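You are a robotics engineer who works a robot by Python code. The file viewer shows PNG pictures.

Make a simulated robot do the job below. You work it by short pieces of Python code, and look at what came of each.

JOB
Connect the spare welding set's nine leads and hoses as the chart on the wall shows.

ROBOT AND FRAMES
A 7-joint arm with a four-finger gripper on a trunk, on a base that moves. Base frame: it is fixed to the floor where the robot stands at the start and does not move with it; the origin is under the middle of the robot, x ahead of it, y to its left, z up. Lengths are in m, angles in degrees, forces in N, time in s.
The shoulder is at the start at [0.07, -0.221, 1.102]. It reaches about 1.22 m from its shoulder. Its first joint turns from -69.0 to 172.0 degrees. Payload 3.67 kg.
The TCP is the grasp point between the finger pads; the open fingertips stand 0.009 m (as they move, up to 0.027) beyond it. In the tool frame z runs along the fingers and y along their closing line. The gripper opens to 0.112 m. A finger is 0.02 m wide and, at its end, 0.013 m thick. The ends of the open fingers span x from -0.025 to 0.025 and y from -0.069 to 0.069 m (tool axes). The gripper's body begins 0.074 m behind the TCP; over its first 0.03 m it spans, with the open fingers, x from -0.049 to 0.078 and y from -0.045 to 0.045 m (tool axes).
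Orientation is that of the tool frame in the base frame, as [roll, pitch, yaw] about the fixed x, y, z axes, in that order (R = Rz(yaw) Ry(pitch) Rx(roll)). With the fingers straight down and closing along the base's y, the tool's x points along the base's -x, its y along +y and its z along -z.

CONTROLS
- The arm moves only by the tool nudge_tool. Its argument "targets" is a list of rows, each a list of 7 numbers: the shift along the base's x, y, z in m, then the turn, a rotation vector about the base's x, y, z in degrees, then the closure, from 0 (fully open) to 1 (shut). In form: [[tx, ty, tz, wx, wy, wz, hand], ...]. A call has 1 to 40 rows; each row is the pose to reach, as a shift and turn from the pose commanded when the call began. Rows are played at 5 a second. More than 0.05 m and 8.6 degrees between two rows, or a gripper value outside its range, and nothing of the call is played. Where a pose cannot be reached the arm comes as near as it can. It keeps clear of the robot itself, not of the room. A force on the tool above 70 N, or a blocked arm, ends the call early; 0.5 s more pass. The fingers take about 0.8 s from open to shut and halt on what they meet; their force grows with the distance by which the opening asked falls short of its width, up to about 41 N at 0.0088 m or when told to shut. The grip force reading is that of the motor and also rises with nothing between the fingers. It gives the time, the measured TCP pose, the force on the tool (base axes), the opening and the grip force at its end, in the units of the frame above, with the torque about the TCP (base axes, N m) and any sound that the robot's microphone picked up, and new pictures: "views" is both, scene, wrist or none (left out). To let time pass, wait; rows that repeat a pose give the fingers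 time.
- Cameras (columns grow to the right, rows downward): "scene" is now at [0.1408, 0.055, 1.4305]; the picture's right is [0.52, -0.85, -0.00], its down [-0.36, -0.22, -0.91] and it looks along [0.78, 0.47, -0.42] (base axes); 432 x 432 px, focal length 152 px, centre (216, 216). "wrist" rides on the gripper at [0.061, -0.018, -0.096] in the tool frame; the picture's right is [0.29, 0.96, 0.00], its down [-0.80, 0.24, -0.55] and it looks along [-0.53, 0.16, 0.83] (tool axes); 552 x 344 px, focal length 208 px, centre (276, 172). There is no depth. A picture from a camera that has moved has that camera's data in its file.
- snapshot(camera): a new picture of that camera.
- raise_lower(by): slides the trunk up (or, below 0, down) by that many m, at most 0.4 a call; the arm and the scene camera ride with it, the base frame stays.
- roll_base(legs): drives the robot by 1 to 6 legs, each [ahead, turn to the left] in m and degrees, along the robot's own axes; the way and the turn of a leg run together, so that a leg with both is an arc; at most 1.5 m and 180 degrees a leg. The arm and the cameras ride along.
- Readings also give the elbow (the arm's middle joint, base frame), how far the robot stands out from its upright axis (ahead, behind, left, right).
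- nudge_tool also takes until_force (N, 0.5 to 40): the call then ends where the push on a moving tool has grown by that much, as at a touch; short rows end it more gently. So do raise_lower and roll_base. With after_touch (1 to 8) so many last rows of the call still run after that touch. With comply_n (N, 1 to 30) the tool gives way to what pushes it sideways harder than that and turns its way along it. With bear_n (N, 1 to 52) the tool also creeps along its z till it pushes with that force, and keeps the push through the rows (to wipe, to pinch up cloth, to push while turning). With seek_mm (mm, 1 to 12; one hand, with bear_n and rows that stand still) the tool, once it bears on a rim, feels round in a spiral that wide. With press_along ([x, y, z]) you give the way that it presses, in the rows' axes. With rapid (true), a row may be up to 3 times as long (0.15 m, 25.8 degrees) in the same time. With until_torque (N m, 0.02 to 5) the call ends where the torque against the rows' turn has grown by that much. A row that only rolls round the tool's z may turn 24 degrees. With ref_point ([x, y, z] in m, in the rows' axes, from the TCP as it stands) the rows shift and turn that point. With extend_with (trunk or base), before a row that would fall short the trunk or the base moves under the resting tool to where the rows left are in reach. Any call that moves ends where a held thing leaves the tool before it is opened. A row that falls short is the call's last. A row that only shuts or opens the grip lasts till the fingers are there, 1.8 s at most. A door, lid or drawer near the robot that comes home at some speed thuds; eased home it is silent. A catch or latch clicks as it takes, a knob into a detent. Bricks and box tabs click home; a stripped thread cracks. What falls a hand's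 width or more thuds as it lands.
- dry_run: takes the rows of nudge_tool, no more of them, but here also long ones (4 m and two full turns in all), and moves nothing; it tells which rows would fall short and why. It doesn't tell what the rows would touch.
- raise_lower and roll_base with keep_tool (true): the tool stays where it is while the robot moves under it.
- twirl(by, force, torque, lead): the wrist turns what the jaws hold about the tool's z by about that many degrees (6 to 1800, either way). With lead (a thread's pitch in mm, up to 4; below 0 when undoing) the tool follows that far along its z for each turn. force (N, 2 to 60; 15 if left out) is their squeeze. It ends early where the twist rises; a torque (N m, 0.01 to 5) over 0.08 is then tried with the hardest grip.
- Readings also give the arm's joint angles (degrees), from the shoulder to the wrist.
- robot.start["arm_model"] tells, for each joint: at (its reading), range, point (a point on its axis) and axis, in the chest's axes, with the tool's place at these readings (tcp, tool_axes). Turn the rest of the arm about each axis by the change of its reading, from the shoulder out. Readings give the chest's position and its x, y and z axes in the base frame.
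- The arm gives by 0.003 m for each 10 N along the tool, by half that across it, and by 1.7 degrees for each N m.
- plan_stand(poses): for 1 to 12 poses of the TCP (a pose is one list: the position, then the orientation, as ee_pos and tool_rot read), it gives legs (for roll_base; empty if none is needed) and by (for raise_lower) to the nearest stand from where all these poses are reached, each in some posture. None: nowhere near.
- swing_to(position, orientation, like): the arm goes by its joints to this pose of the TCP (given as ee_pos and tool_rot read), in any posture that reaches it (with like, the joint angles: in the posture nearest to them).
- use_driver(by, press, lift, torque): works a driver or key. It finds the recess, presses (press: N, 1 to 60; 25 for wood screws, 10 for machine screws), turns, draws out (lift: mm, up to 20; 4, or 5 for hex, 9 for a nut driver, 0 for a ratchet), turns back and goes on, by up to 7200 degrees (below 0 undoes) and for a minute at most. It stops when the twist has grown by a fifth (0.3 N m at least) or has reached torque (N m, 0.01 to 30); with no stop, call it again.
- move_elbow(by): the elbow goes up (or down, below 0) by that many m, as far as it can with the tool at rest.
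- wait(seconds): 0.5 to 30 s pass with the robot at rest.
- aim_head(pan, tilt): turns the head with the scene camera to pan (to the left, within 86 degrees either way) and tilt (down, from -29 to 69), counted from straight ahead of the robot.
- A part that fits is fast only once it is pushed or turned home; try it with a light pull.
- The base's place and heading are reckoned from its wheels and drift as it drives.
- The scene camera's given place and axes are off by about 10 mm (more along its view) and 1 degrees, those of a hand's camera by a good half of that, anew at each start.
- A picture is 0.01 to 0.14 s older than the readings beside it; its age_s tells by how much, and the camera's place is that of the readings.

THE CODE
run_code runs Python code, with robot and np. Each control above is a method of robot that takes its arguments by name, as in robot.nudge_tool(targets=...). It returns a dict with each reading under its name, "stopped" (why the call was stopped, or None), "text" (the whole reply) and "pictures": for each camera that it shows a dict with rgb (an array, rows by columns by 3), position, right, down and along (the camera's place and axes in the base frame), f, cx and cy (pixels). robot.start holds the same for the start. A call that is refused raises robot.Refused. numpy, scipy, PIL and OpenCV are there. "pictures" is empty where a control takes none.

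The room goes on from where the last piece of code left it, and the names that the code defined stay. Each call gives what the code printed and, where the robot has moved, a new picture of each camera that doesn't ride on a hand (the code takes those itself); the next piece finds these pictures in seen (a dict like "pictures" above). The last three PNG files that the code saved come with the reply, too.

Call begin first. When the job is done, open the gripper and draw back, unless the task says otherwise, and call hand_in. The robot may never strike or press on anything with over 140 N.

Request:
begin()

```text
The code runs in /workdir/runs/start0.
time: 0.0
ee_pos: [0.5068, 0.1836, 1.2914]
tool_rot: [-179.9, 0.1, -180.0]
force: [-0.8, 0.0, 0.4]
torque: [0.01, 0.02, -0.01]
grip_width: 0.112
gripper_force: 0.1
joint angles: [169.6, -3.2, 46.8, 96.2, -5.6, -74.4, 48.1]
elbow: [0.1875, -0.1689, 1.6061]
trunk travel left (down, up): [-0.55, 0.29]
robot x, y, heading: [0.0002, 0.0008, 0.0]
stands out: [0.568, 0.28, 0.3, 0.3]
chest position: [-0.0005, 0.0002, 1.1029]
chest axes: [[1.0, 0.0, -0.0001], [0.0, 1.0, 0.0001], [0.0001, -0.0001, 1.0]]
head pan, tilt: [31.4, 24.8]
at 0 s; pictures: scene
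```

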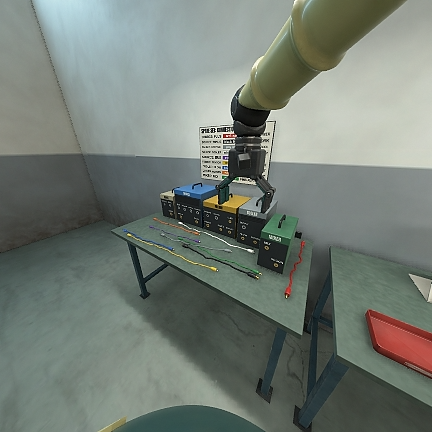

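```python
import pprint
from PIL import Image
s=robot.start
print({k:v for k,v in s.items() if k not in('pictures','text')})
p=s['pictures']['scene']
print({k:v for k,v in p.items() if k!='rgb'})
def save(p,name,scale=2,crop=None):
    im=Image.fromarray(np.asarray(p['rgb']).astype(np.uint8))
    if crop: im=im.crop(crop)
    im=im.resize((int(im.width*scale),int(im.height*scale)),Image.LANCZOS)
    im.save(name)
save(p,'a.png',4,(100,100,340,340))
w=robot.snapshot(camera='wrist')
print(w.keys())
w=w['pictures']['wrist']
print({k:v for k,v in w.items() if k!='rgb'})
save(w,'b.png',2)
```

```text
{'stopped': None, 'time': 0.0, 'ee_pos': [0.5068, 0.1836, 1.2914], 'tool_rot': [-179.9, 0.1, -180.0], 'force': [-0.8, 0.0, 0.4], 'torque': [0.01, 0.02, -0.01], 'grip_width': 0.112, 'gripper_force': 0.1, 'joint angles': [169.6, -3.2, 46.8, 96.2, -5.6, -74.4, 48.1], 'elbow': [0.1875, -0.1689, 1.6061], 'trunk travel left (down, up)': [-0.55, 0.29], 'robot x, y, heading': [0.0002, 0.0008, 0.0], 'stands out': [0.568, 0.28, 0.3, 0.3], 'chest position': [-0.0005, 0.0002, 1.1029], 'chest axes': [[1.0, 0.0, -0.0001], [0.0, 1.0, 0.0001], [0.0001, -0.0001, 1.0]], 'head pan, tilt': [31.4, 24.8], 'arm_model': {'at': [169.6, -3.18, 46.77, 96.18, -5.61, -74.44, 48.12], 'range': [[-66.0, 170.0], [-23.0, 147.0], [-147.0, 147.0], [2.0, 144.0], [-164.0, 164.0], [-115.0, 115.0], [-172.0, 172.0]], 'point': [[0.0699, -0.1361, 0.0001], [0.0699, -0.2214, 0.0001], [0.098, -0.2127, 0.1533], [0.1879, -0.1658, 0.5048], [0.2959, -0.0508, 0.4987], [0.5058, 0.1833, 0.4111], [0.5058, 0.1833, 0.3561]], 'axis': [[0.0, -1.0, 0.0001], [0.9836, 0.0, -0.1805], [0.1802, 0.0556, 0.9821], [-0.7235, 0.6839, 0.094], [0.6431, 0.7173, -0.2682], [0.7446, -0.6675, 0.0002], [0.0001, -0.0001, -1.0]], 'slides': [False, False, False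, False, False, False, False], 'tcp': [0.5058, 0.1833, 0.1896], 'tool_axes': [[-1.0, -0.0001, -0.0001], [-0.0001, 1.0, -0.0001], [0.0001, -0.0001, -1.0]]}}
{'position': array([0.1408, 0.055 , 1.4305]), 'right': array([ 5.205e-01, -8.538e-01, -1.000e-04]), 'down': array([-0.3578, -0.218 , -0.908 ]), 'along': array([ 0.7752,  0.4727, -0.419 ]), 'f': 151.6, 'cx': 216.0, 'cy': 216.0, 'age_s': 0.013}
dict_keys(['stopped', 'text', 'taken', 'pictures'])
{'position': array([0.4461, 0.1647, 1.3884]), 'right': array([-2.892e-01,  9.573e-01,  3.000e-04]), 'down': array([0.7978, 0.2409, 0.5527]), 'along': array([ 0.5289,  0.16  , -0.8334]), 'f': 208.2, 'cx': 276.0, 'cy': 172.0, 'age_s': 0.033}
at 0 s; pictures: a.png, b.png
```

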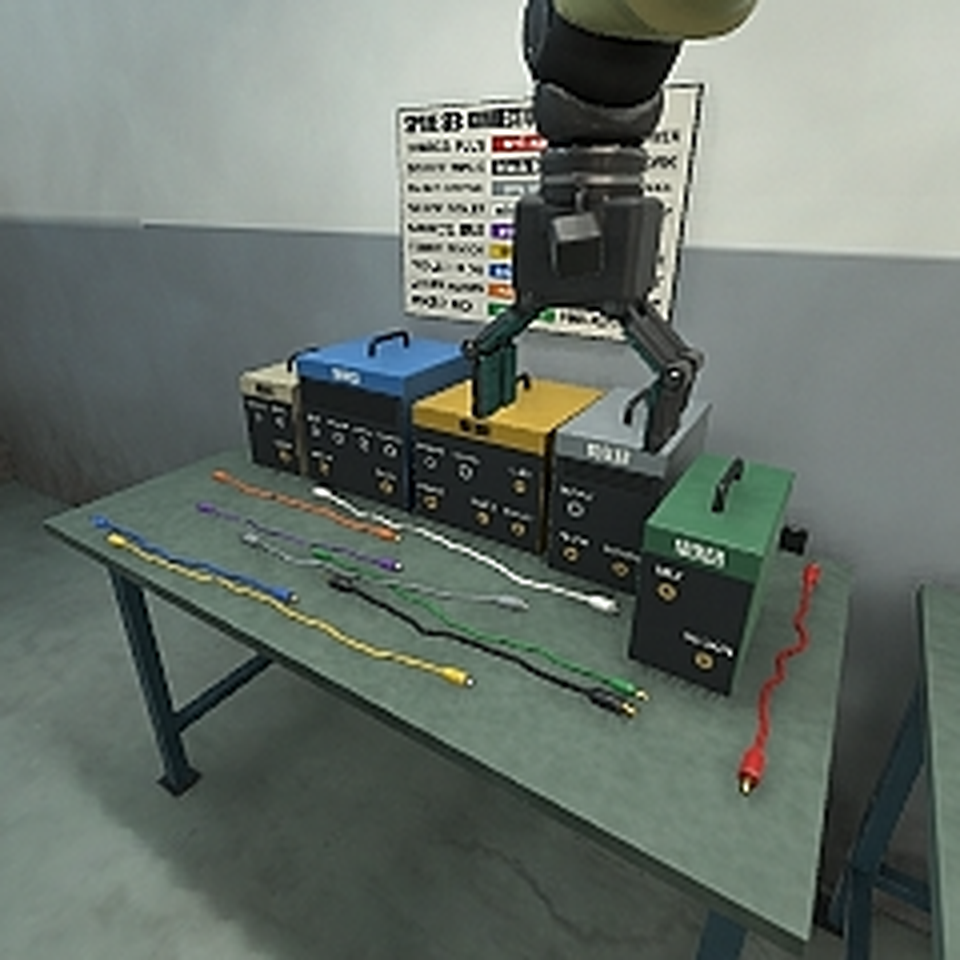

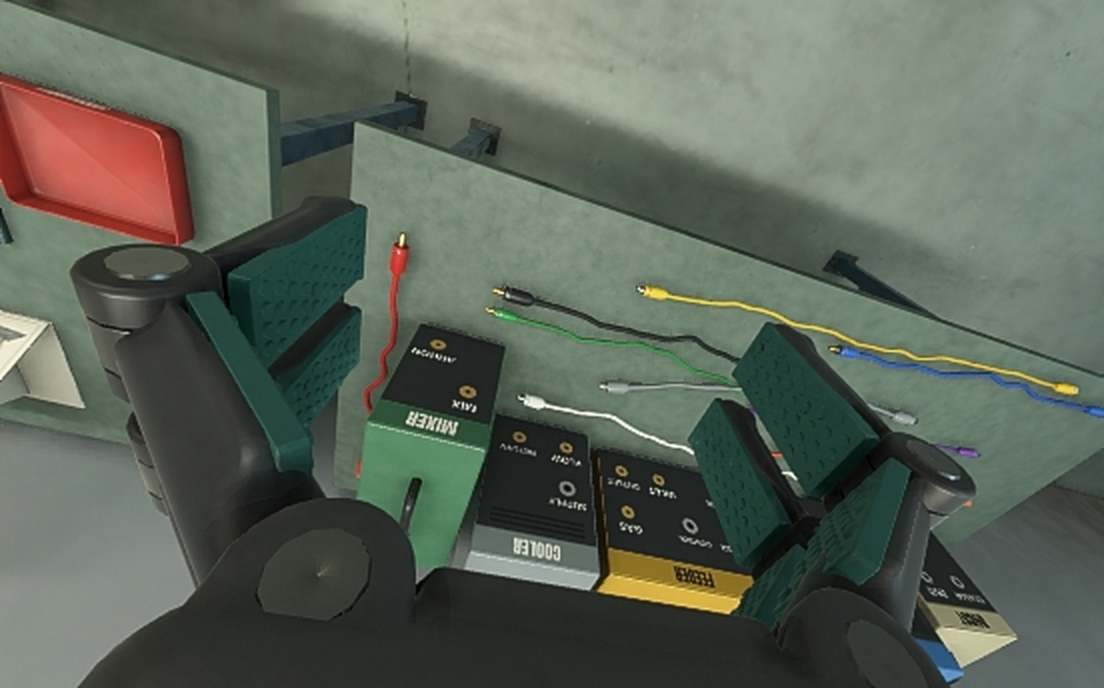

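```python
import time, cv2
from scipy.spatial.transform import Rotation as Rot
np.set_printoptions(precision=4,suppress=True,linewidth=160)
def ray(p,u,v):
    d=np.array(p['along'])+np.array(p['right'])*(u-p['cx'])/p['f']+np.array(p['down'])*(v-p['cy'])/p['f']
    return np.array(p['position']),d/np.linalg.norm(d)
def proj(p,X):
    d=np.array(X)-p['position']; z=d@p['along']
    return np.array([p['cx']+p['f']*(d@p['right'])/z,p['cy']+p['f']*(d@p['down'])/z])
def tri(obs):
    A=np.zeros((3,3));b=np.zeros(3)
    rs=[ray(*o) for o in obs]
    for o,d in rs:
        M=np.eye(3)-np.outer(d,d);A+=M;b+=M@o
    X=np.linalg.solve(A,b)
    return X,[round(float(np.linalg.norm(np.cross(X-o,d))),4) for o,d in rs]
def onz(p,u,v,z):
    o,d=ray(p,u,v);return o+d*(z-o[2])/d[2]
def onplane(p,u,v,P,n):
    o,d=ray(p,u,v);return o+d*((P-o)@n)/(d@n)
S0=p;W0=w
for n,a,b in [('red',(748,777),(400,260)),('blk',(608,703),(518,296)),('yel',(455,677),(655,292)),('yel2',(118,541),(1066,387)),('white',(601,603),(535,402)),('mix',(667,591),(467,392)),('arg',(704,660),(437,344)),('corner',(808,940),(357,121))]:
    print(n,tri([(S0,100+a[0]/4,100+a[1]/4),(W0,b[0]/2,b[1]/2)]))
```

```text
red (array([0.7372, 0.022 , 0.8006]), [0.0058, 0.0058])
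blk (array([0.7388, 0.1996, 0.8177]), [0.0006, 0.0006])
yel (array([0.6716, 0.3944, 0.8201]), [0.0012, 0.0012])
yel2 (array([0.6192, 1.0906, 0.8498]), [0.0111, 0.0111])
white (array([0.9474, 0.2836, 0.8066]), [0.0001, 0.0001])
mix (array([0.8279, 0.1631, 0.9537]), [0.0031, 0.0031])
arg (array([0.8205, 0.1029, 0.873 ]), [0.003, 0.003])
corner (array([ 0.5644, -0.0434,  0.8238]), [0.0005, 0.0005])
at 0 s; pictures: none, as the robot has not moved
```

```python
ims=[]
for pan,tilt in [(80,50),(40,62),(-30,50),(-85,40)]:
    r=robot.aim_head(pan=pan,tilt=tilt)
    ims.append(r['pictures']['scene'])
big=np.vstack([np.hstack([ims[0]['rgb'],ims[1]['rgb']]),np.hstack([ims[2]['rgb'],ims[3]['rgb']])])
Image.fromarray(big).resize((1296,1296),Image.LANCZOS).save('a.png')
r=robot.aim_head(pan=30,tilt=25)
```

```text
at 9 s; pictures: scene, a.png
```

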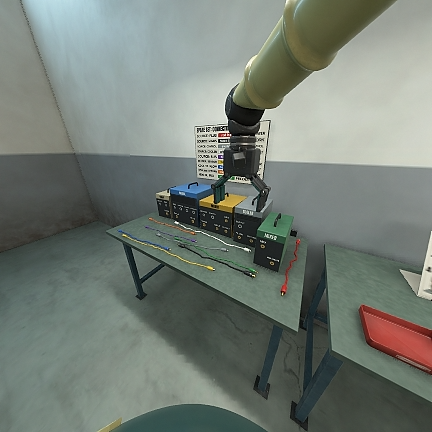

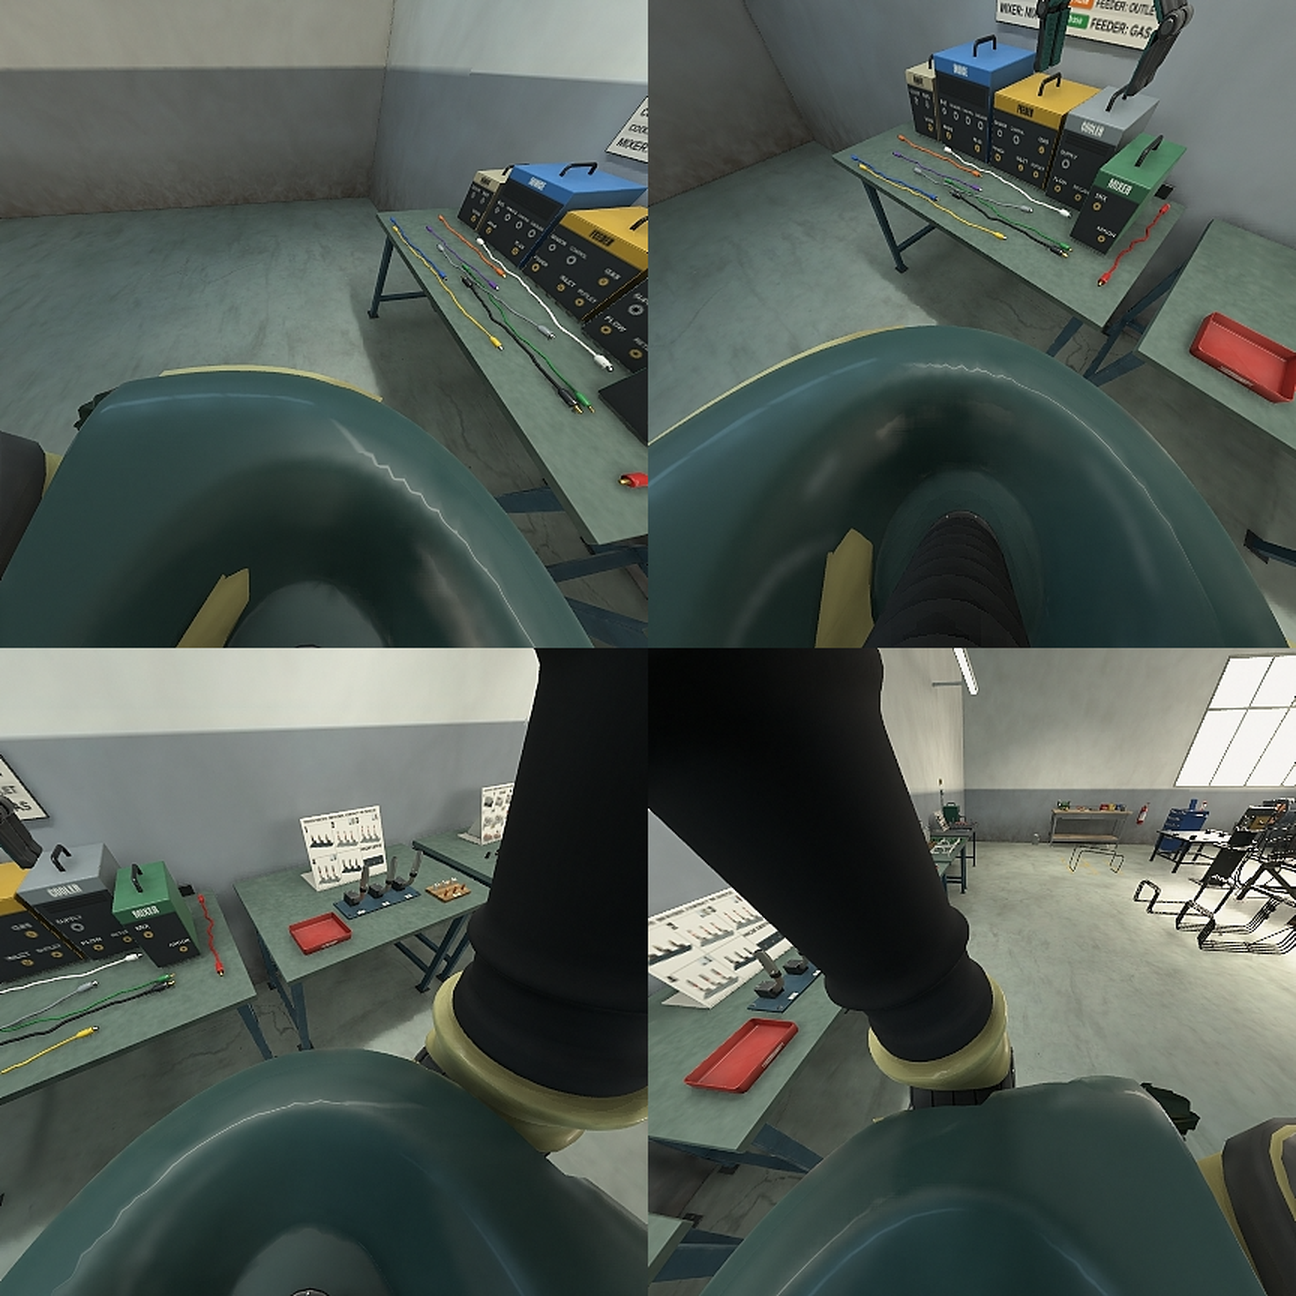

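```python
def show(r,keys=('stopped','time','ee_pos','tool_rot','force','torque','grip_width','gripper_force','joint angles','elbow','robot x, y, heading','chest position')):
    print({k:r.get(k) for k in keys if k in r})
    if r.get('sound'): print('SOUND',r['sound'])
r=robot.roll_base(legs=[[0,90],[0.75,0],[0,-90]])
print(r['text'])
r=robot.aim_head(pan=0,tilt=20)
```

```text
time: 20.6
ee_pos: [0.4833, 0.9334, 1.2921]
tool_rot: [-179.9, 0.1, -179.9]
force: [-0.5, 0.3, -0.9]
torque: [-0.03, -0.03, -0.01]
grip_width: 0.112
gripper_force: 0.0
joint angles: [169.6, -3.2, 46.8, 96.1, -5.5, -74.5, 48.1]
elbow: [0.1652, 0.586, 1.6074]
trunk travel left (down, up): [-0.55, 0.29]
robot x, y, heading: [-0.0275, 0.7506, 0.1]
stands out: [0.568, 0.28, 0.3, 0.3]
chest position: [-0.0232, 0.7497, 1.1026]
chest axes: [[1.0, 0.0024, -0.0002], [-0.0024, 1.0, -0.0002], [0.0002, 0.0002, 1.0]]
head pan, tilt: [29.9, 25.0]
at 22 s; pictures: scene
```

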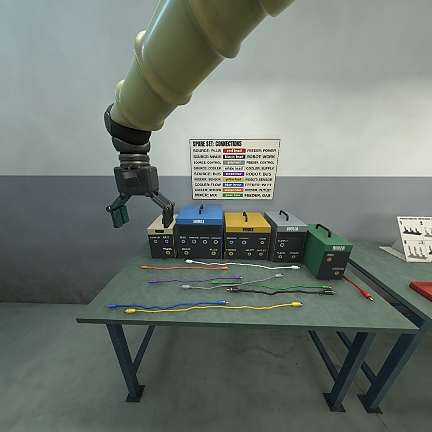

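```python
S1=seen['scene']
print({k:v for k,v in S1.items() if k!='rgb'})
save(S1,'a.png',8,(180,130,300,210))
save(S1,'b.png',5,(90,190,390,330))
print(tri([(S0,100+398/4,100+107/4),(S1,190,139)]))
print(tri([(S0,100+703/4,100+85/4),(S1,280,139)]))
print(tri([(S0,100+405/4,100+313/4),(S1,193,199)]))
print(tri([(S0,100+808/4,100+940/4),(S1,419,329)]))
print(tri([(S0,100+45/4,100+524/4),(S1,76,319)]))
```

```text
{'position': array([0.1348, 0.7496, 1.4392]), 'right': array([ 0.0032, -1.    , -0.0001]), 'down': array([-0.3423, -0.001 , -0.9396]), 'along': array([ 0.9396,  0.003 , -0.3423]), 'f': 151.6, 'cx': 216.0, 'cy': 216.0, 'age_s': 0.015}
(array([1.32  , 0.9359, 1.58  ]), [0.0029, 0.0029])
(array([1.2914, 0.3154, 1.5758]), [0.0034, 0.0034])
(array([1.3171, 0.9369, 1.1521]), [0.0005, 0.0005])
(array([ 0.5498, -0.0412,  0.8279]), [0.0094, 0.0094])
(array([0.6164, 1.3745, 0.7814]), [0.0075, 0.0075])
at 22 s; pictures: a.png, b.png
```

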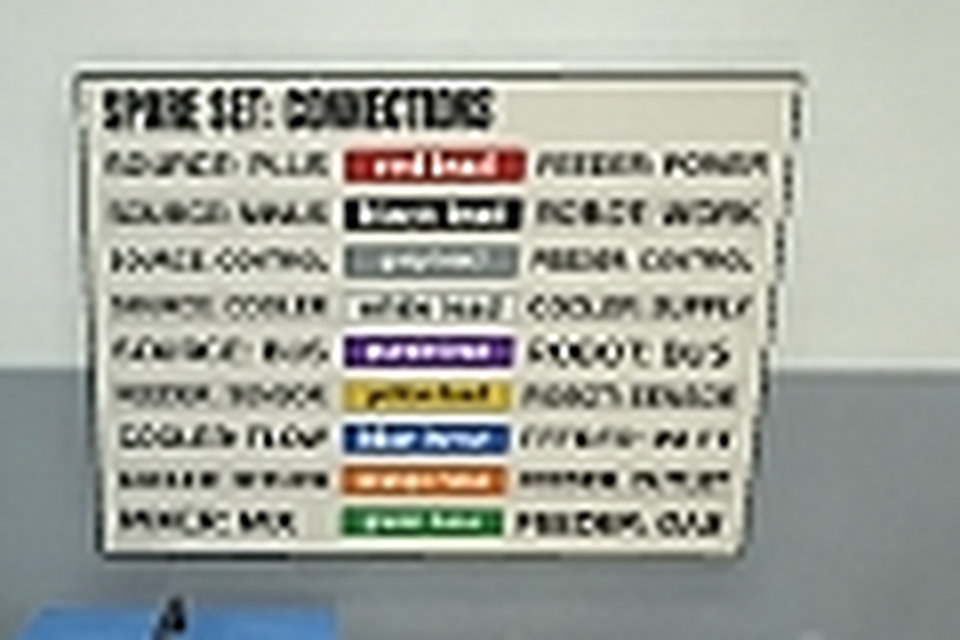

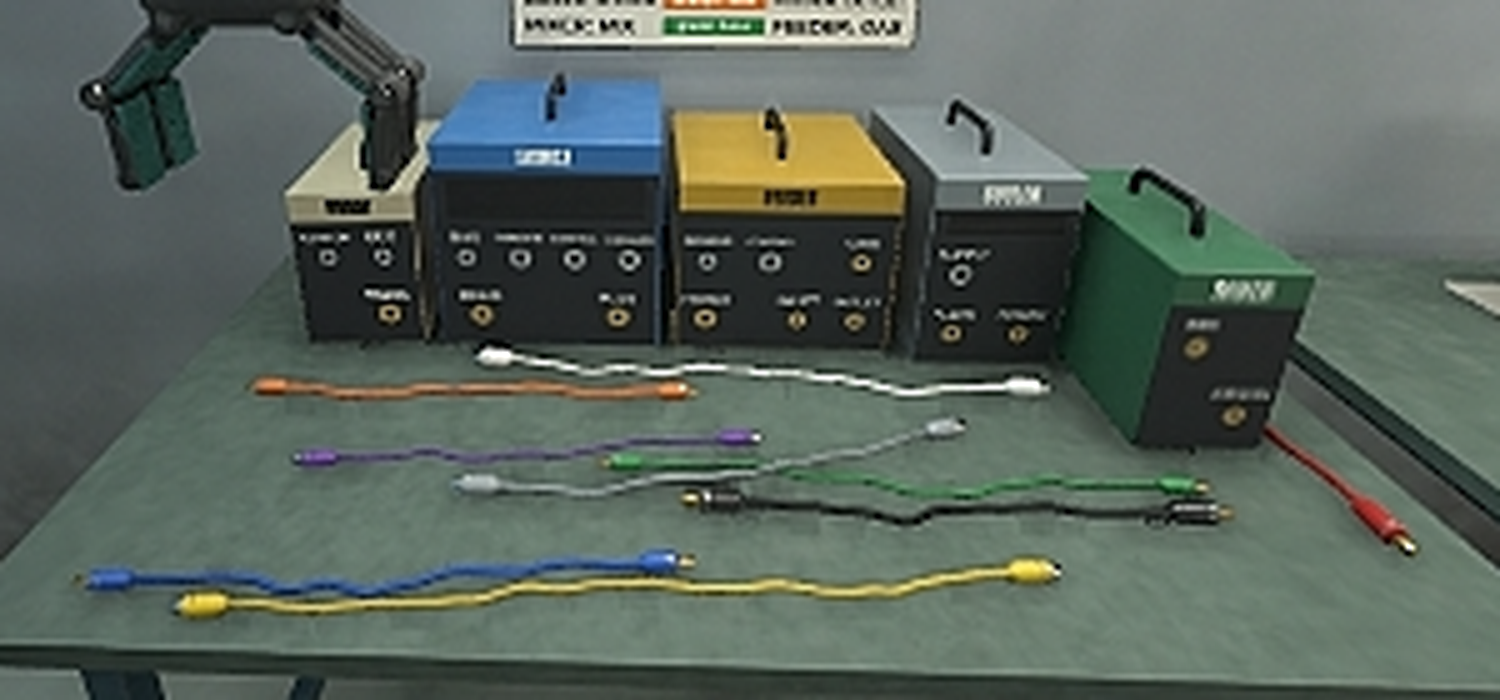

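```python
AM=robot.start['arm_model']
Q0=np.array(AM['at']);PT=np.array(AM['point']);AX=np.array(AM['axis']);AX/=np.linalg.norm(AX,axis=1)[:,None]
RNG=np.array(AM['range'])
TCP0=np.array(AM['tcp']);TA0=np.array(AM['tool_axes']).T
ST={}
def upd(r):
    for k in r:
        if k not in('pictures',): ST[k]=r[k]
    return r
upd(r)
def fk(q,chest=None,full=False):
    R=np.eye(3);t=np.zeros(3);pts=[];axs=[]
    for i in range(7):
        pts.append(R@PT[i]+t);axs.append(R@AX[i])
        Ri=Rot.from_rotvec(AX[i]*np.radians(q[i]-Q0[i])).as_matrix()
        t=R@(PT[i]-Ri@PT[i])+t;R=R@Ri
    P=R@TCP0+t;Rt=R@TA0
    C=np.array(ST['chest position']) if chest is None else chest;CA=np.array(ST['chest axes']).T
    if full: return C+CA@P,CA@Rt,np.array([C+CA@x for x in pts]),np.array([CA@x for x in axs])
    return C+CA@P,CA@Rt
def ik(P,R,q0,chest=None,it=60,center=0.0):
    q=np.array(q0,float)
    for k in range(it):
        p,Rt,pts,axs=fk(q,chest,True)
        e=np.r_[P-p,0.3*Rot.from_matrix(R@Rt.T).as_rotvec()]
        J=np.vstack([np.cross(axs,p-pts).T,0.3*axs.T])
        Ji=J.T@np.linalg.inv(J@J.T+1e-4*np.eye(6))
        dq=Ji@e
        if center:
            mid=RNG.mean(1);half=(RNG[:,1]-RNG[:,0])/2
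            g=-((q-mid)/half)**5
            dq+=(np.eye(7)-Ji@J)@g*center*(1 if k<it-10 else 0)
        m=np.abs(dq).max()
        if m>0.3:dq*=0.3/m
        q=np.clip(q+np.degrees(dq),RNG[:,0],RNG[:,1])
        if not center and np.linalg.norm(e)<1e-4:break
    return q,np.linalg.norm(e)
def RofE(e): return Rot.from_euler('xyz',e,degrees=True).as_matrix()
def EofR(R): return Rot.from_matrix(R).as_euler('xyz',degrees=True)
def Rz(a): return Rot.from_euler('z',a,degrees=True).as_matrix()
def Ry(a): return Rot.from_euler('y',a,degrees=True).as_matrix()
def Rx(a): return Rot.from_euler('x',a,degrees=True).as_matrix()
RDOWN=np.diag([-1.,1,-1])
def Rtool(yaw,tilt,top=False):
    # fingers lean by tilt from straight down toward heading yaw; top: camera on the leading/upper side
    R=Rz(yaw)@Ry(-tilt)@RDOWN
    return R@Rz(180) if top else R
print(fk(ST['joint angles']),ST['ee_pos'])
print(Rtool(0,30)[:,2])
print(np.linalg.norm(np.diff(np.vstack([PT,TCP0]),axis=0),axis=1))
rng=np.random.default_rng(0)
def iks(P,R,n=12,chest=None):
    out=[]
    for k in range(n):
        q,e=ik(np.array(P),R,rng.uniform(RNG[:,0],RNG[:,1]),chest,it=80,center=0.3)
        if e<1e-3:
            mar=np.min(np.minimum(q-RNG[:,0],RNG[:,1]-q))
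            if not any(np.abs(q-o[0]).max()<15 for o in out): out.append((q,mar,fk(q,chest,True)[2][3]))
    return out
for P,R in [([0.95,0.6,0.9],Rtool(0,30)),([0.95,0.6,0.9],Rtool(0,45,True)),([0.7,0.6,0.82],Rtool(90,30)),([0.7,0.6,0.82],Rtool(-90,30))]:
    print(P)
    for o in iks(P,R): print('  ',o[0].round(),round(o[1]),o[2])
```

```text
(array([0.4826, 0.9341, 1.2926]), array([[-1.    , -0.0025,  0.0002],
       [-0.0025,  1.    , -0.0002],
       [-0.0002, -0.0002, -1.    ]])) [0.483, 0.9334, 1.2921]
[ 0.5    0.    -0.866]
[0.0853 0.156  0.3658 0.1579 0.3264 0.055  0.1665]
[0.95, 0.6, 0.9]
   [119.  22.  40.  84. -84. -40.  59.] 45 [0.4907 0.3527 1.3135]
   [ 108.   31.   60.   84.   82.   53. -121.] 51 [0.495  0.2923 1.2282]
   [ 126.  -22.  -20.   84. -118.   26.  141.] 1 [0.4585 0.7156 1.3627]
   [129.  -3.   4.  84. -14. -16.  18.] 20 [0.4733 0.5583 1.4018]
[0.95, 0.6, 0.9]
   [101.  36.  69.  91.  54.  54.  73.] 53 [0.4831 0.2502 1.1709]
   [117.  27.  43.  91.  61.  38.  86.] 50 [0.4842 0.3186 1.2952]
   [ 130.  -16.   -9.   91.  -47.   10. -117.] 7 [0.4571 0.6638 1.3951]
[0.7, 0.6, 0.82]
   [ 132.   -4.   -8.  106. -120.   46.   37.] 19 [0.4582 0.5596 1.4221]
   [ 95.  53.  73. 106. -69. -54. -46.] 38 [0.3912 0.1368 1.1219]
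   [103.  51.  63. 106. 117.  49. 131.] 38 [0.3978 0.1472 1.1648]
[0.7, 0.6, 0.82]
   [131.  -7.  15. 103. -50. -50. 145.] 16 [0.4598 0.5989 1.4137]
   [118.  18.  41. 103. 101.  77. -20.] 38 [0.5041 0.3903 1.3129]
at 22 s; pictures: none, as the robot has not moved
```

```python
from scipy.spatial.transform import Slerp
G={'g':0.0}
LOG=[]
def cur(): return np.array(ST['ee_pos'],float),RofE(ST['tool_rot'])
def rows_to(P0,R0,wps,step=0.04,rstep=7.5):
    # wps: list of (P,R,g); rows relative to P0,R0
    rows=[];Pa,Ra=P0,R0
    for P,R,g in wps:
        P=np.array(P,float)
        rv=Rot.from_matrix(R@Ra.T).as_rotvec()
        n=max(1,int(np.ceil(np.linalg.norm(P-Pa)/step-1e-9)),int(np.ceil(np.degrees(np.linalg.norm(rv))/rstep-1e-9)))
        for k in range(1,n+1):
            Pk=Pa+(P-Pa)*k/n;Rk=Rot.from_rotvec(rv*k/n).as_matrix()@Ra
            rows.append((Pk,Rk,g))
        Pa,Ra=P,R
    return rows
def rel(rows,P0,R0):
    return [list(map(float,np.r_[P-P0,np.degrees(Rot.from_matrix(R@R0.T).as_rotvec()),g])) for P,R,g in rows]
def nudge(rows,**kw):
    r=upd(robot.nudge_tool(targets=rows,**kw))
    G['g']=rows[-1][6]
    for l in r['text'].split('\n'):
        if any(w in l.lower() for w in('sound','heard','click','thud','short','stopp')): print('  !!',l)
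    return r
def path(wps,step=0.04,rstep=7.5,**kw):
    P0,R0=cur()
    wps=[(w[0],w[1],G['g'] if len(w)<3 or w[2] is None else w[2]) for w in wps]
    rows=rows_to(P0,R0,wps,step,rstep)
    i=0
    while i<len(rows):
        j=i+1
        while j<len(rows) and j-i<38 and np.degrees(Rot.from_matrix(rows[j][1]@R0.T).magnitude())<150: j+=1
        r=nudge(rel(rows[i:j],P0,R0),**kw)
        if r['stopped']: print('STOPPED',r['stopped']);return r
        P0,R0=rows[j-1][0],rows[j-1][1];i=j
    return r
def goto(P,R=None,g=None,**kw):
    if R is None:R=cur()[1]
    return path([(P,R,g)],**kw)
def snap(cam='wrist'):
    p=robot.snapshot(camera=cam)['pictures'][cam]
    p=dict(p);p['P'],p['R']=cur();p['gw']=ST['grip_width']
    return p
def saver(p,name,scale=2,crop=None,rot=True):
    im=Image.fromarray(np.asarray(p['rgb']).astype(np.uint8))
    if rot: im=im.rotate(180)
    if crop: im=im.crop(crop)
    im.resize((int(im.width*scale),int(im.height*scale)),Image.LANCZOS).save(name)
P0,R0=cur()
print(robot.dry_run(targets=rel(rows_to(P0,R0,[([0.7,0.7,1.33],Rtool(0,30),0),([0.98,0.62,1.36],Rtool(0,72),0)]),P0,R0))['text'])
```

```text
every row is in reach
at 22 s; pictures: scene
```

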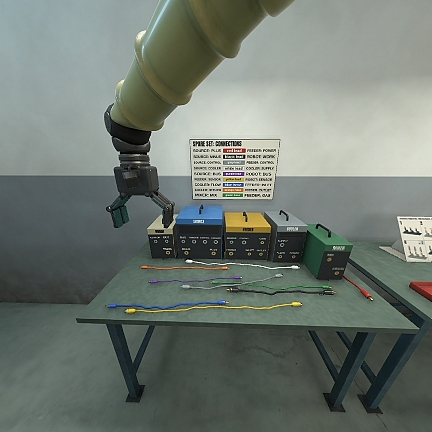

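```python
r=path([([0.7,0.7,1.33],Rtool(0,30),0),([0.98,0.62,1.36],Rtool(0,72),0)])
show(r)
C0=snap();saver(C0,'a.png',2.5)
```

```text
{'stopped': None, 'time': 25.8, 'ee_pos': [0.9778, 0.6209, 1.359], 'tool_rot': [179.7, 71.5, -180.0], 'force': [-0.1, 0.7, 0.3], 'torque': [-0.01, 0.02, 0.01], 'grip_width': 0.112, 'gripper_force': 0.1, 'joint angles': [149.6, 12.1, 26.0, 83.2, -103.7, -23.6, 87.6], 'elbow': [0.3332, 0.4376, 1.5257], 'robot x, y, heading': [-0.0275, 0.7506, 0.2], 'chest position': [-0.0238, 0.7482, 1.1029]}
at 26 s; pictures: scene, a.png
```

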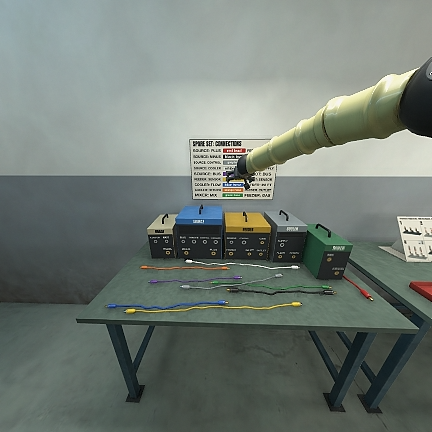

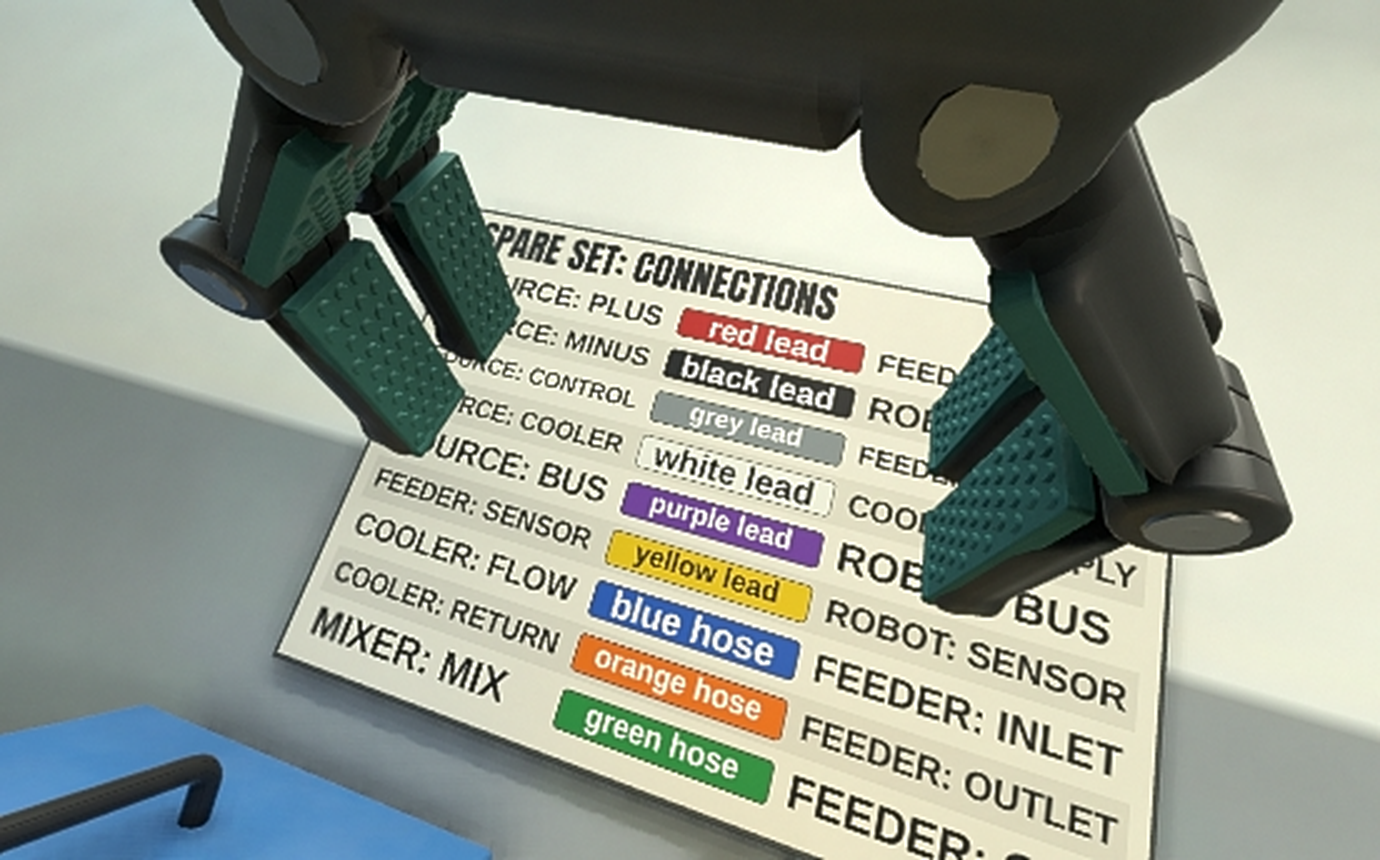

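```python
r=goto([1.0,0.48,1.45],Rtool(0,72))
C1=snap();saver(C1,'a.png',2)
r=path([([0.75,0.6,1.3],Rtool(0,55),0),([0.80,0.62,1.0],Rtool(0,50),0)])
show(r)
V0=snap();saver(V0,'b.png',2.5)
```

```text
{'stopped': None, 'time': 31.0, 'ee_pos': [0.8021, 0.6194, 1.0003], 'tool_rot': [179.9, 50.6, 179.7], 'force': [-0.5, -0.7, 0.0], 'torque': [-0.02, 0.0, -0.02], 'grip_width': 0.112, 'gripper_force': 0.0, 'joint angles': [137.7, 25.6, 33.0, 116.2, -128.2, -42.4, 109.8], 'elbow': [0.3901, 0.3245, 1.4322], 'robot x, y, heading': [-0.0275, 0.7506, 0.2], 'chest position': [-0.0246, 0.7494, 1.1021]}
at 31 s; pictures: scene, a.png, b.png
```

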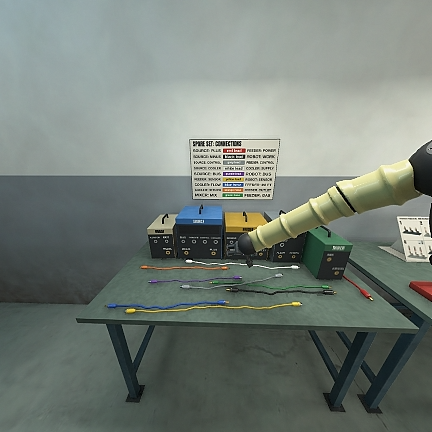

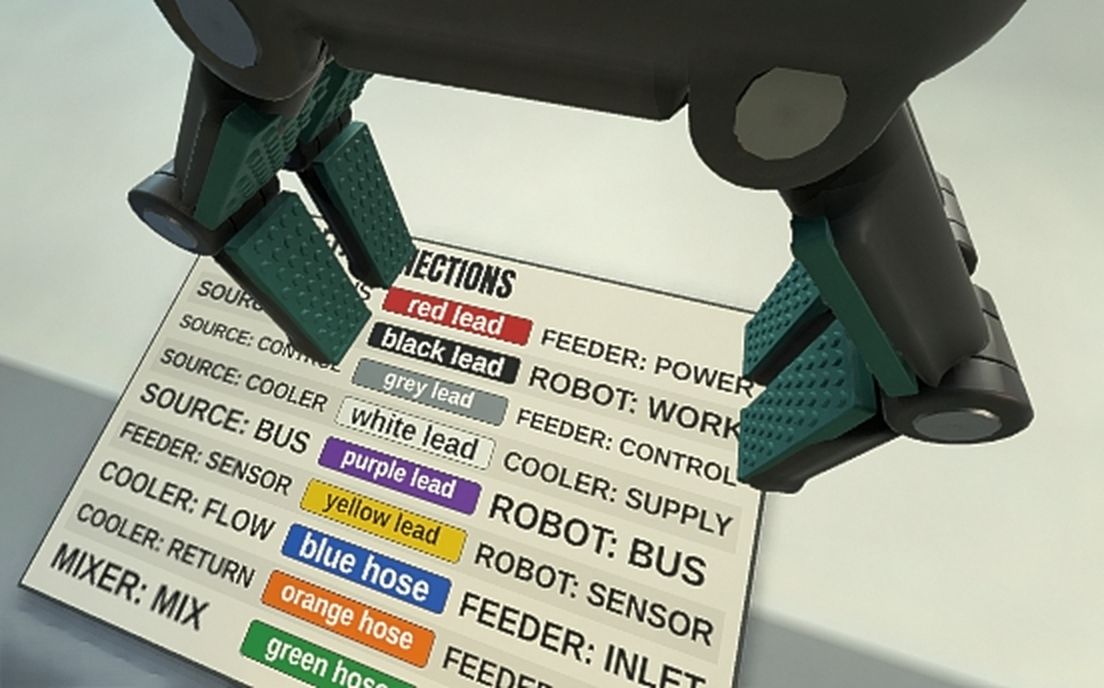

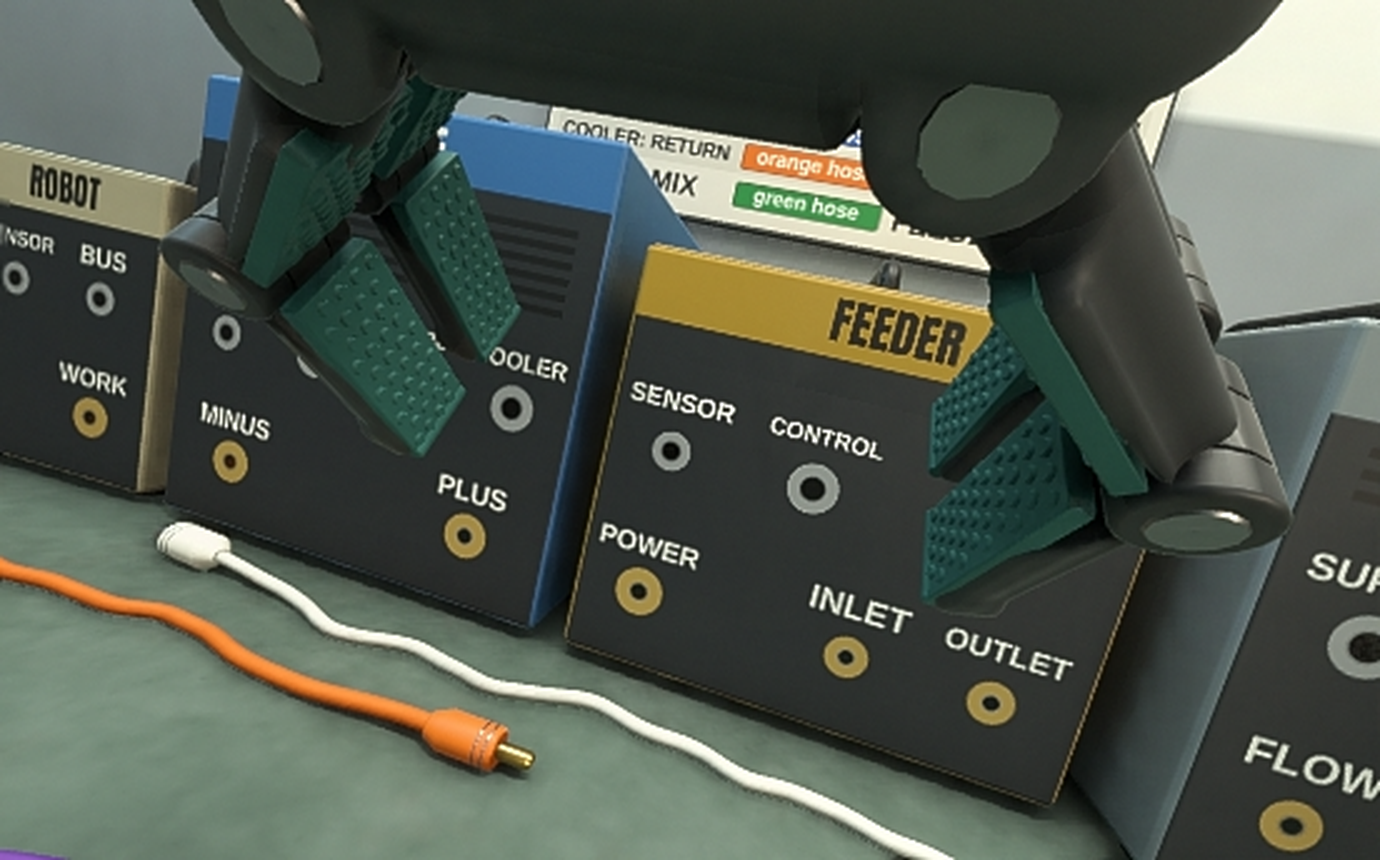

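```python
VS=[V0]
for P,R in [([0.82,0.80,1.0],Rtool(0,55)),([0.82,0.98,1.0],Rtool(0,55)),([0.82,0.45,1.0],Rtool(0,55))]:
    r=goto(P,R); robot.wait(seconds=0.5) ; upd(robot.wait(seconds=0.5))
    VS.append(snap()); print(ST['ee_pos'],ST['joint angles'],ST['elbow'])
for i in range(3): saver(VS[i+1],'abc'[i]+'.png',2)
```

```text
[0.8195, 0.7985, 0.9993] [131.6, 9.3, 42.4, 107.6, -124.8, -50.4, 116.9] [0.4531, 0.4681, 1.4235]
[0.8192, 0.9815, 0.9997] [127.4, -6.6, 49.0, 92.7, -113.6, -53.9, 113.5] [0.4699, 0.6131, 1.3957]
[0.8205, 0.4506, 1.0008] [141.5, 40.2, 23.0, 115.5, -141.8, -34.8, 105.8] [0.3293, 0.2042, 1.4015]
at 40 s; pictures: scene, a.png, b.png, c.png
```

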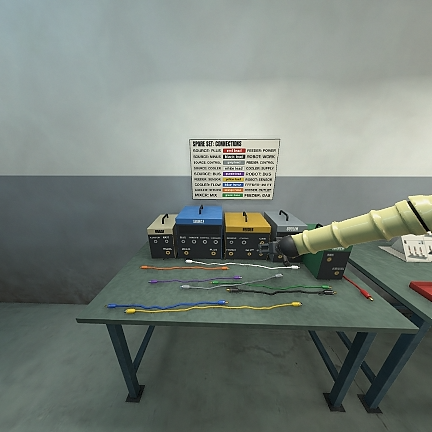

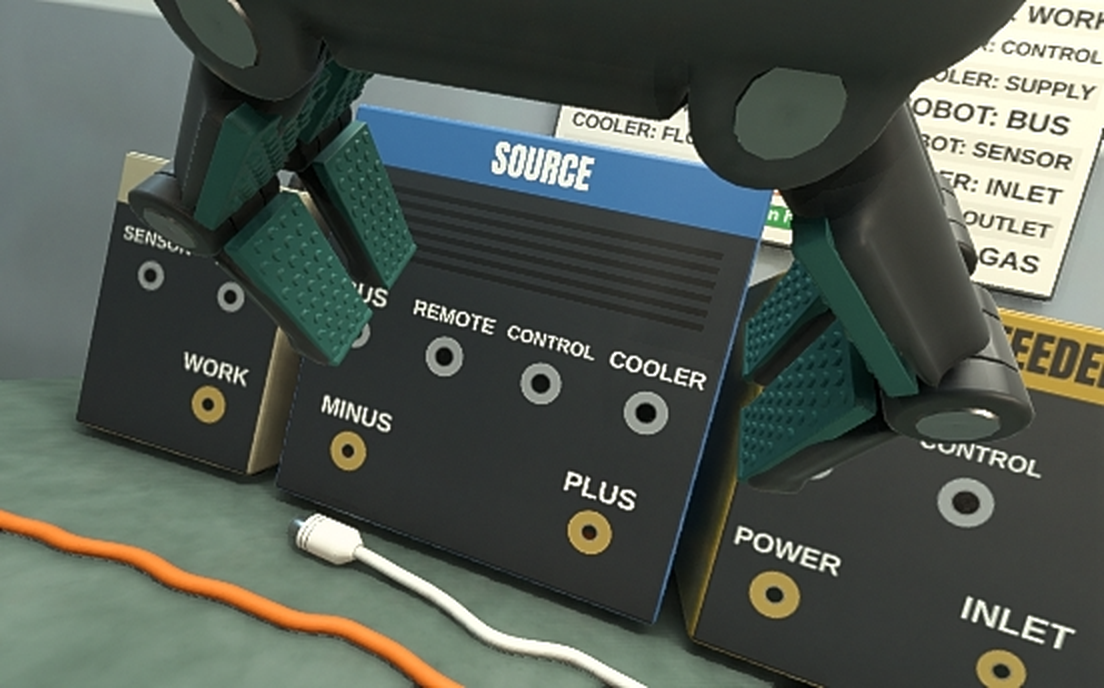

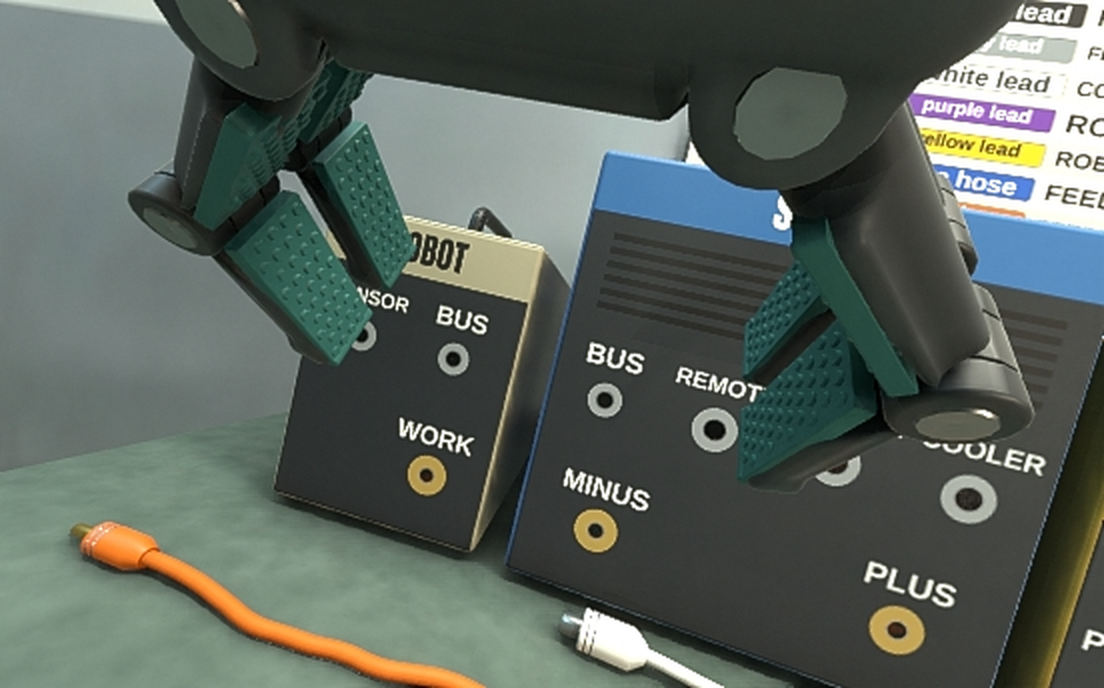

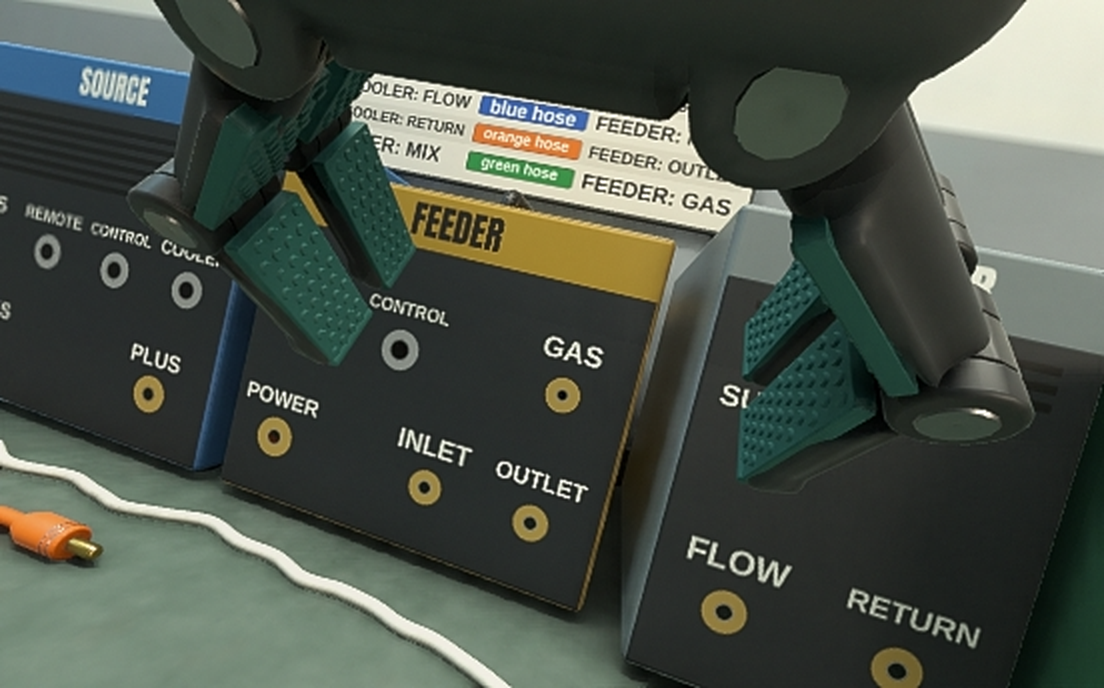

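```python
def uv(X,Y,s=2): return 552-X/s,344-Y/s
ob={
'R_SENSOR':[(0,15,278),(1,150,275)],
'R_BUS':[(0,99,299),(1,230,297),(2,453,359)],
'R_WORK':[(0,89,417),(1,208,404),(2,426,475)],
'S_BUS':[(0,226,332),(2,604,400)],
'S_REMOTE':[(1,444,356),(2,714,429),(3,47,251)],
'S_CONTROL':[(1,541,383),(3,114,270)],
'S_COOLER':[(0,511,409),(1,646,412),(2,969,499),(3,186,290)],
'S_MINUS':[(0,230,461),(1,348,451),(2,595,530)],
'S_PLUS':[(0,464,536),(1,589,532),(2,897,630),(3,148,394)],
'F_CONTROL':[(0,813,488),(1,966,502),(3,400,350)],
'F_POWER':[(0,638,591),(1,774,594),(3,274,437)],
'F_INLET':[(0,846,657),(1,1000,671),(3,424,487)],
'F_OUTLET':[(0,991,703),(3,530,523)],
'C_FLOW':[(0,1291,826),(3,724,611)],
}
SK={}
for k,o in ob.items():
    X,e=tri([(VS[i],*uv(a,b,2.5 if i==0 else 2)) for i,a,b in o]);SK[k]=X;print(k,X,e)
ex=np.array([1.,0,0])
SK['F_SENSOR']=onplane(VS[0],*uv(671,451,2.5),SK['F_POWER'],ex)
SK['F_GAS']=onplane(VS[3],*uv(562,395),SK['F_OUTLET'],ex)
SK['C_RETURN']=onplane(VS[3],*uv(897,669),SK['C_FLOW'],ex)
SK['C_SUPPLY']=onplane(VS[0],*uv(1366,648,2.5),SK['C_FLOW'],ex)
for k in ['F_SENSOR','F_GAS','C_RETURN','C_SUPPLY']:print(k,SK[k])
print('mix',tri([(W0,467/2,392/2),(S1,90+1197/5,190+346/5),(S0,100+667/4,100+591/4)]))
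print('mixer corners',[onz(S1,90+a/5,190+b/5,0.80) for a,b in[(1138,445),(1262,447),(1058,358)]])
print('feeder bottom',tri([(VS[0],*uv(566,643,2.5)),(VS[1],*uv(692,642)),(VS[3],*uv(223,484))]))
for v in VS: print(v['R'].T@(v['position']-v['P']),v['R'].T@v['along'],v['R'].T@v['right'])
```

```text
R_SENSOR [0.9621 1.1286 0.9706] [0.0001, 0.0001]
R_BUS [0.9723 1.07   0.9686] [0.001, 0.0012, 0.001]
R_WORK [0.9732 1.071  0.8852] [0.0009, 0.0013, 0.0006]
S_BUS [0.9732 0.9656 0.9677] [0.0011, 0.0011]
S_REMOTE [0.9734 0.8958 0.9678] [0.0014, 0.0016, 0.0014]
S_CONTROL [0.9707 0.8243 0.9683] [0.0004, 0.0004]
S_COOLER [0.9723 0.7568 0.9668] [0.0002, 0.0013, 0.002, 0.0015]
S_MINUS [0.975  0.9509 0.8834] [0.0009, 0.0014, 0.0007]
S_PLUS [0.9732 0.7724 0.882 ] [0.0002, 0.0013, 0.0012, 0.0008]
F_CONTROL [0.9707 0.5766 0.9663] [0.0003, 0.0006, 0.0006]
F_POWER [0.9717 0.6573 0.8817] [0.0003, 0.0003, 0.0]
F_INLET [0.9713 0.5372 0.8806] [0.0008, 0.0005, 0.0007]
F_OUTLET [0.9698 0.4616 0.8805] [0.0004, 0.0004]
C_FLOW [0.9452 0.345  0.879 ] [0.0008, 0.0008]
F_SENSOR [0.9717 0.6565 0.9663]
F_GAS [0.9698 0.4615 0.9664]
C_RETURN [0.9452 0.2592 0.88  ]
C_SUPPLY [0.9452 0.3439 0.9635]
mix (array([0.8111, 0.1608, 0.9622]), [0.0086, 0.0098, 0.0027])
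mixer corners [array([0.8321, 0.1673, 0.8   ]), array([0.8294, 0.0271, 0.8   ]), array([0.9923, 0.1749, 0.8   ])]
feeder bottom (array([0.975 , 0.6937, 0.8346]), [0.0007, 0.0007, 0.0007])
[ 0.0617 -0.0169 -0.098 ] [-0.5303  0.1613  0.8323] [ 0.2896  0.9571 -0.0009]
[ 0.0597 -0.0182 -0.097 ] [-0.5312  0.163   0.8314] [ 0.2885  0.9575 -0.0034]
[ 0.06   -0.0187 -0.097 ] [-0.5297  0.1585  0.8332] [0.2867 0.958  0.    ]
[ 0.0599 -0.0174 -0.0961] [-0.5319  0.1593  0.8317] [0.2894 0.9571 0.0018]
at 40 s; pictures: none, as the robot has not moved
```

```python
def settle(): return upd(robot.wait(seconds=0.5))
poses=[([0.86,0.52,0.95],Rtool(0,35)),([0.86,0.60,0.93],Rtool(0,12)),([0.85,0.62,0.95],Rtool(35,30)),([0.85,0.80,0.95],Rtool(-40,30)),
([0.88,0.85,0.98],Rtool(0,45)),([0.87,0.93,0.93],Rtool(10,15)),([0.86,1.03,0.97],Rtool(20,45)),([0.86,1.08,0.96],Rtool(-25,35)),([0.75,0.9,1.0],Rtool(-10,30)),([0.75,0.5,1.0],Rtool(-25,40)),([0.83,0.38,0.96],Rtool(-10,35)),([0.70,0.30,1.02],Rtool(-20,50)),([0.69,0.18,1.0],Rtool(0,45)),([0.68,0.08,0.98],Rtool(20,35))]
for P,R in poses:
    r=goto(P,R)
    if r['stopped']:break
    settle()
    VS.append(snap()); print(ST['ee_pos'],ST['joint angles'],ST['elbow'])
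def sheet(ps,name,cols=3,scale=1.0):
    ims=[np.rot90(np.asarray(p['rgb']),2) for p in ps]
    while len(ims)%cols: ims.append(np.zeros_like(ims[0]))
    big=np.vstack([np.hstack(ims[i:i+cols]) for i in range(0,len(ims),cols)])
    im=Image.fromarray(big);im.resize((int(im.width*scale),int(im.height*scale)),Image.LANCZOS).save(name)
sheet(VS[4:13],'a.png');sheet(VS[13:],'b.png')
```

```text
[0.8609, 0.5177, 0.9517] [136.0, 25.0, 23.1, 101.9, -91.2, -27.8, 71.1] [0.4013, 0.3208, 1.4211]
[0.8581, 0.6027, 0.9286] [125.9, 21.9, 36.6, 88.2, -59.2, -50.8, 44.4] [0.4624, 0.3543, 1.3641]
[0.8518, 0.6194, 0.9499] [125.1, 33.1, 43.1, 97.5, -70.6, -34.4, 16.8] [0.4304, 0.2639, 1.3396]
[0.8505, 0.8009, 0.9492] [130.1, -7.1, 31.9, 83.2, -62.7, -54.8, 105.5] [0.46, 0.6098, 1.4107]
[0.8783, 0.849, 0.9816] [135.3, -7.7, 28.6, 92.2, -93.6, -28.5, 102.4] [0.4291, 0.6154, 1.4482]
[0.8701, 0.929, 0.9284] [117.4, -2.8, 48.3, 69.9, -57.6, -55.0, 48.1] [0.5175, 0.585, 1.3197]
[0.8589, 1.0308, 0.9717] [129.8, -14.3, 36.7, 82.0, -88.7, -23.9, 84.4] [0.448, 0.6792, 1.3973]
[0.8608, 1.0803, 0.9594] [113.7, -21.6, 52.2, 53.8, -78.9, -71.0, 96.4] [0.4883, 0.7461, 1.2715]
[0.7505, 0.8976, 1.0002] [128.7, 3.6, 54.4, 97.1, -83.7, -59.6, 97.5] [0.4664, 0.5284, 1.4107]
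[0.7512, 0.5021, 1.0004] [141.7, 32.7, 31.4, 118.0, -106.6, -55.8, 106.5] [0.3485, 0.267, 1.4337]
[0.8299, 0.3806, 0.9587] [137.5, 42.6, 26.3, 104.9, -100.1, -39.9, 71.9] [0.3389, 0.1884, 1.3699]
[0.6979, 0.2996, 1.0203] [158.0, 59.8, 15.7, 125.6, -127.3, -54.3, 91.3] [0.1804, 0.084, 1.3388]
[0.6896, 0.1806, 1.0004] [170.6, 89.6, 15.5, 115.3, -109.5, -55.1, 31.9] [0.0862, 0.0091, 1.1092]
[0.6804, 0.0787, 0.9814] [166.7, 90.1, 20.3, 99.5, -83.0, -62.6, -11.6] [0.0868, 0.009, 1.1141]
at 72 s; pictures: scene, a.png, b.png
```

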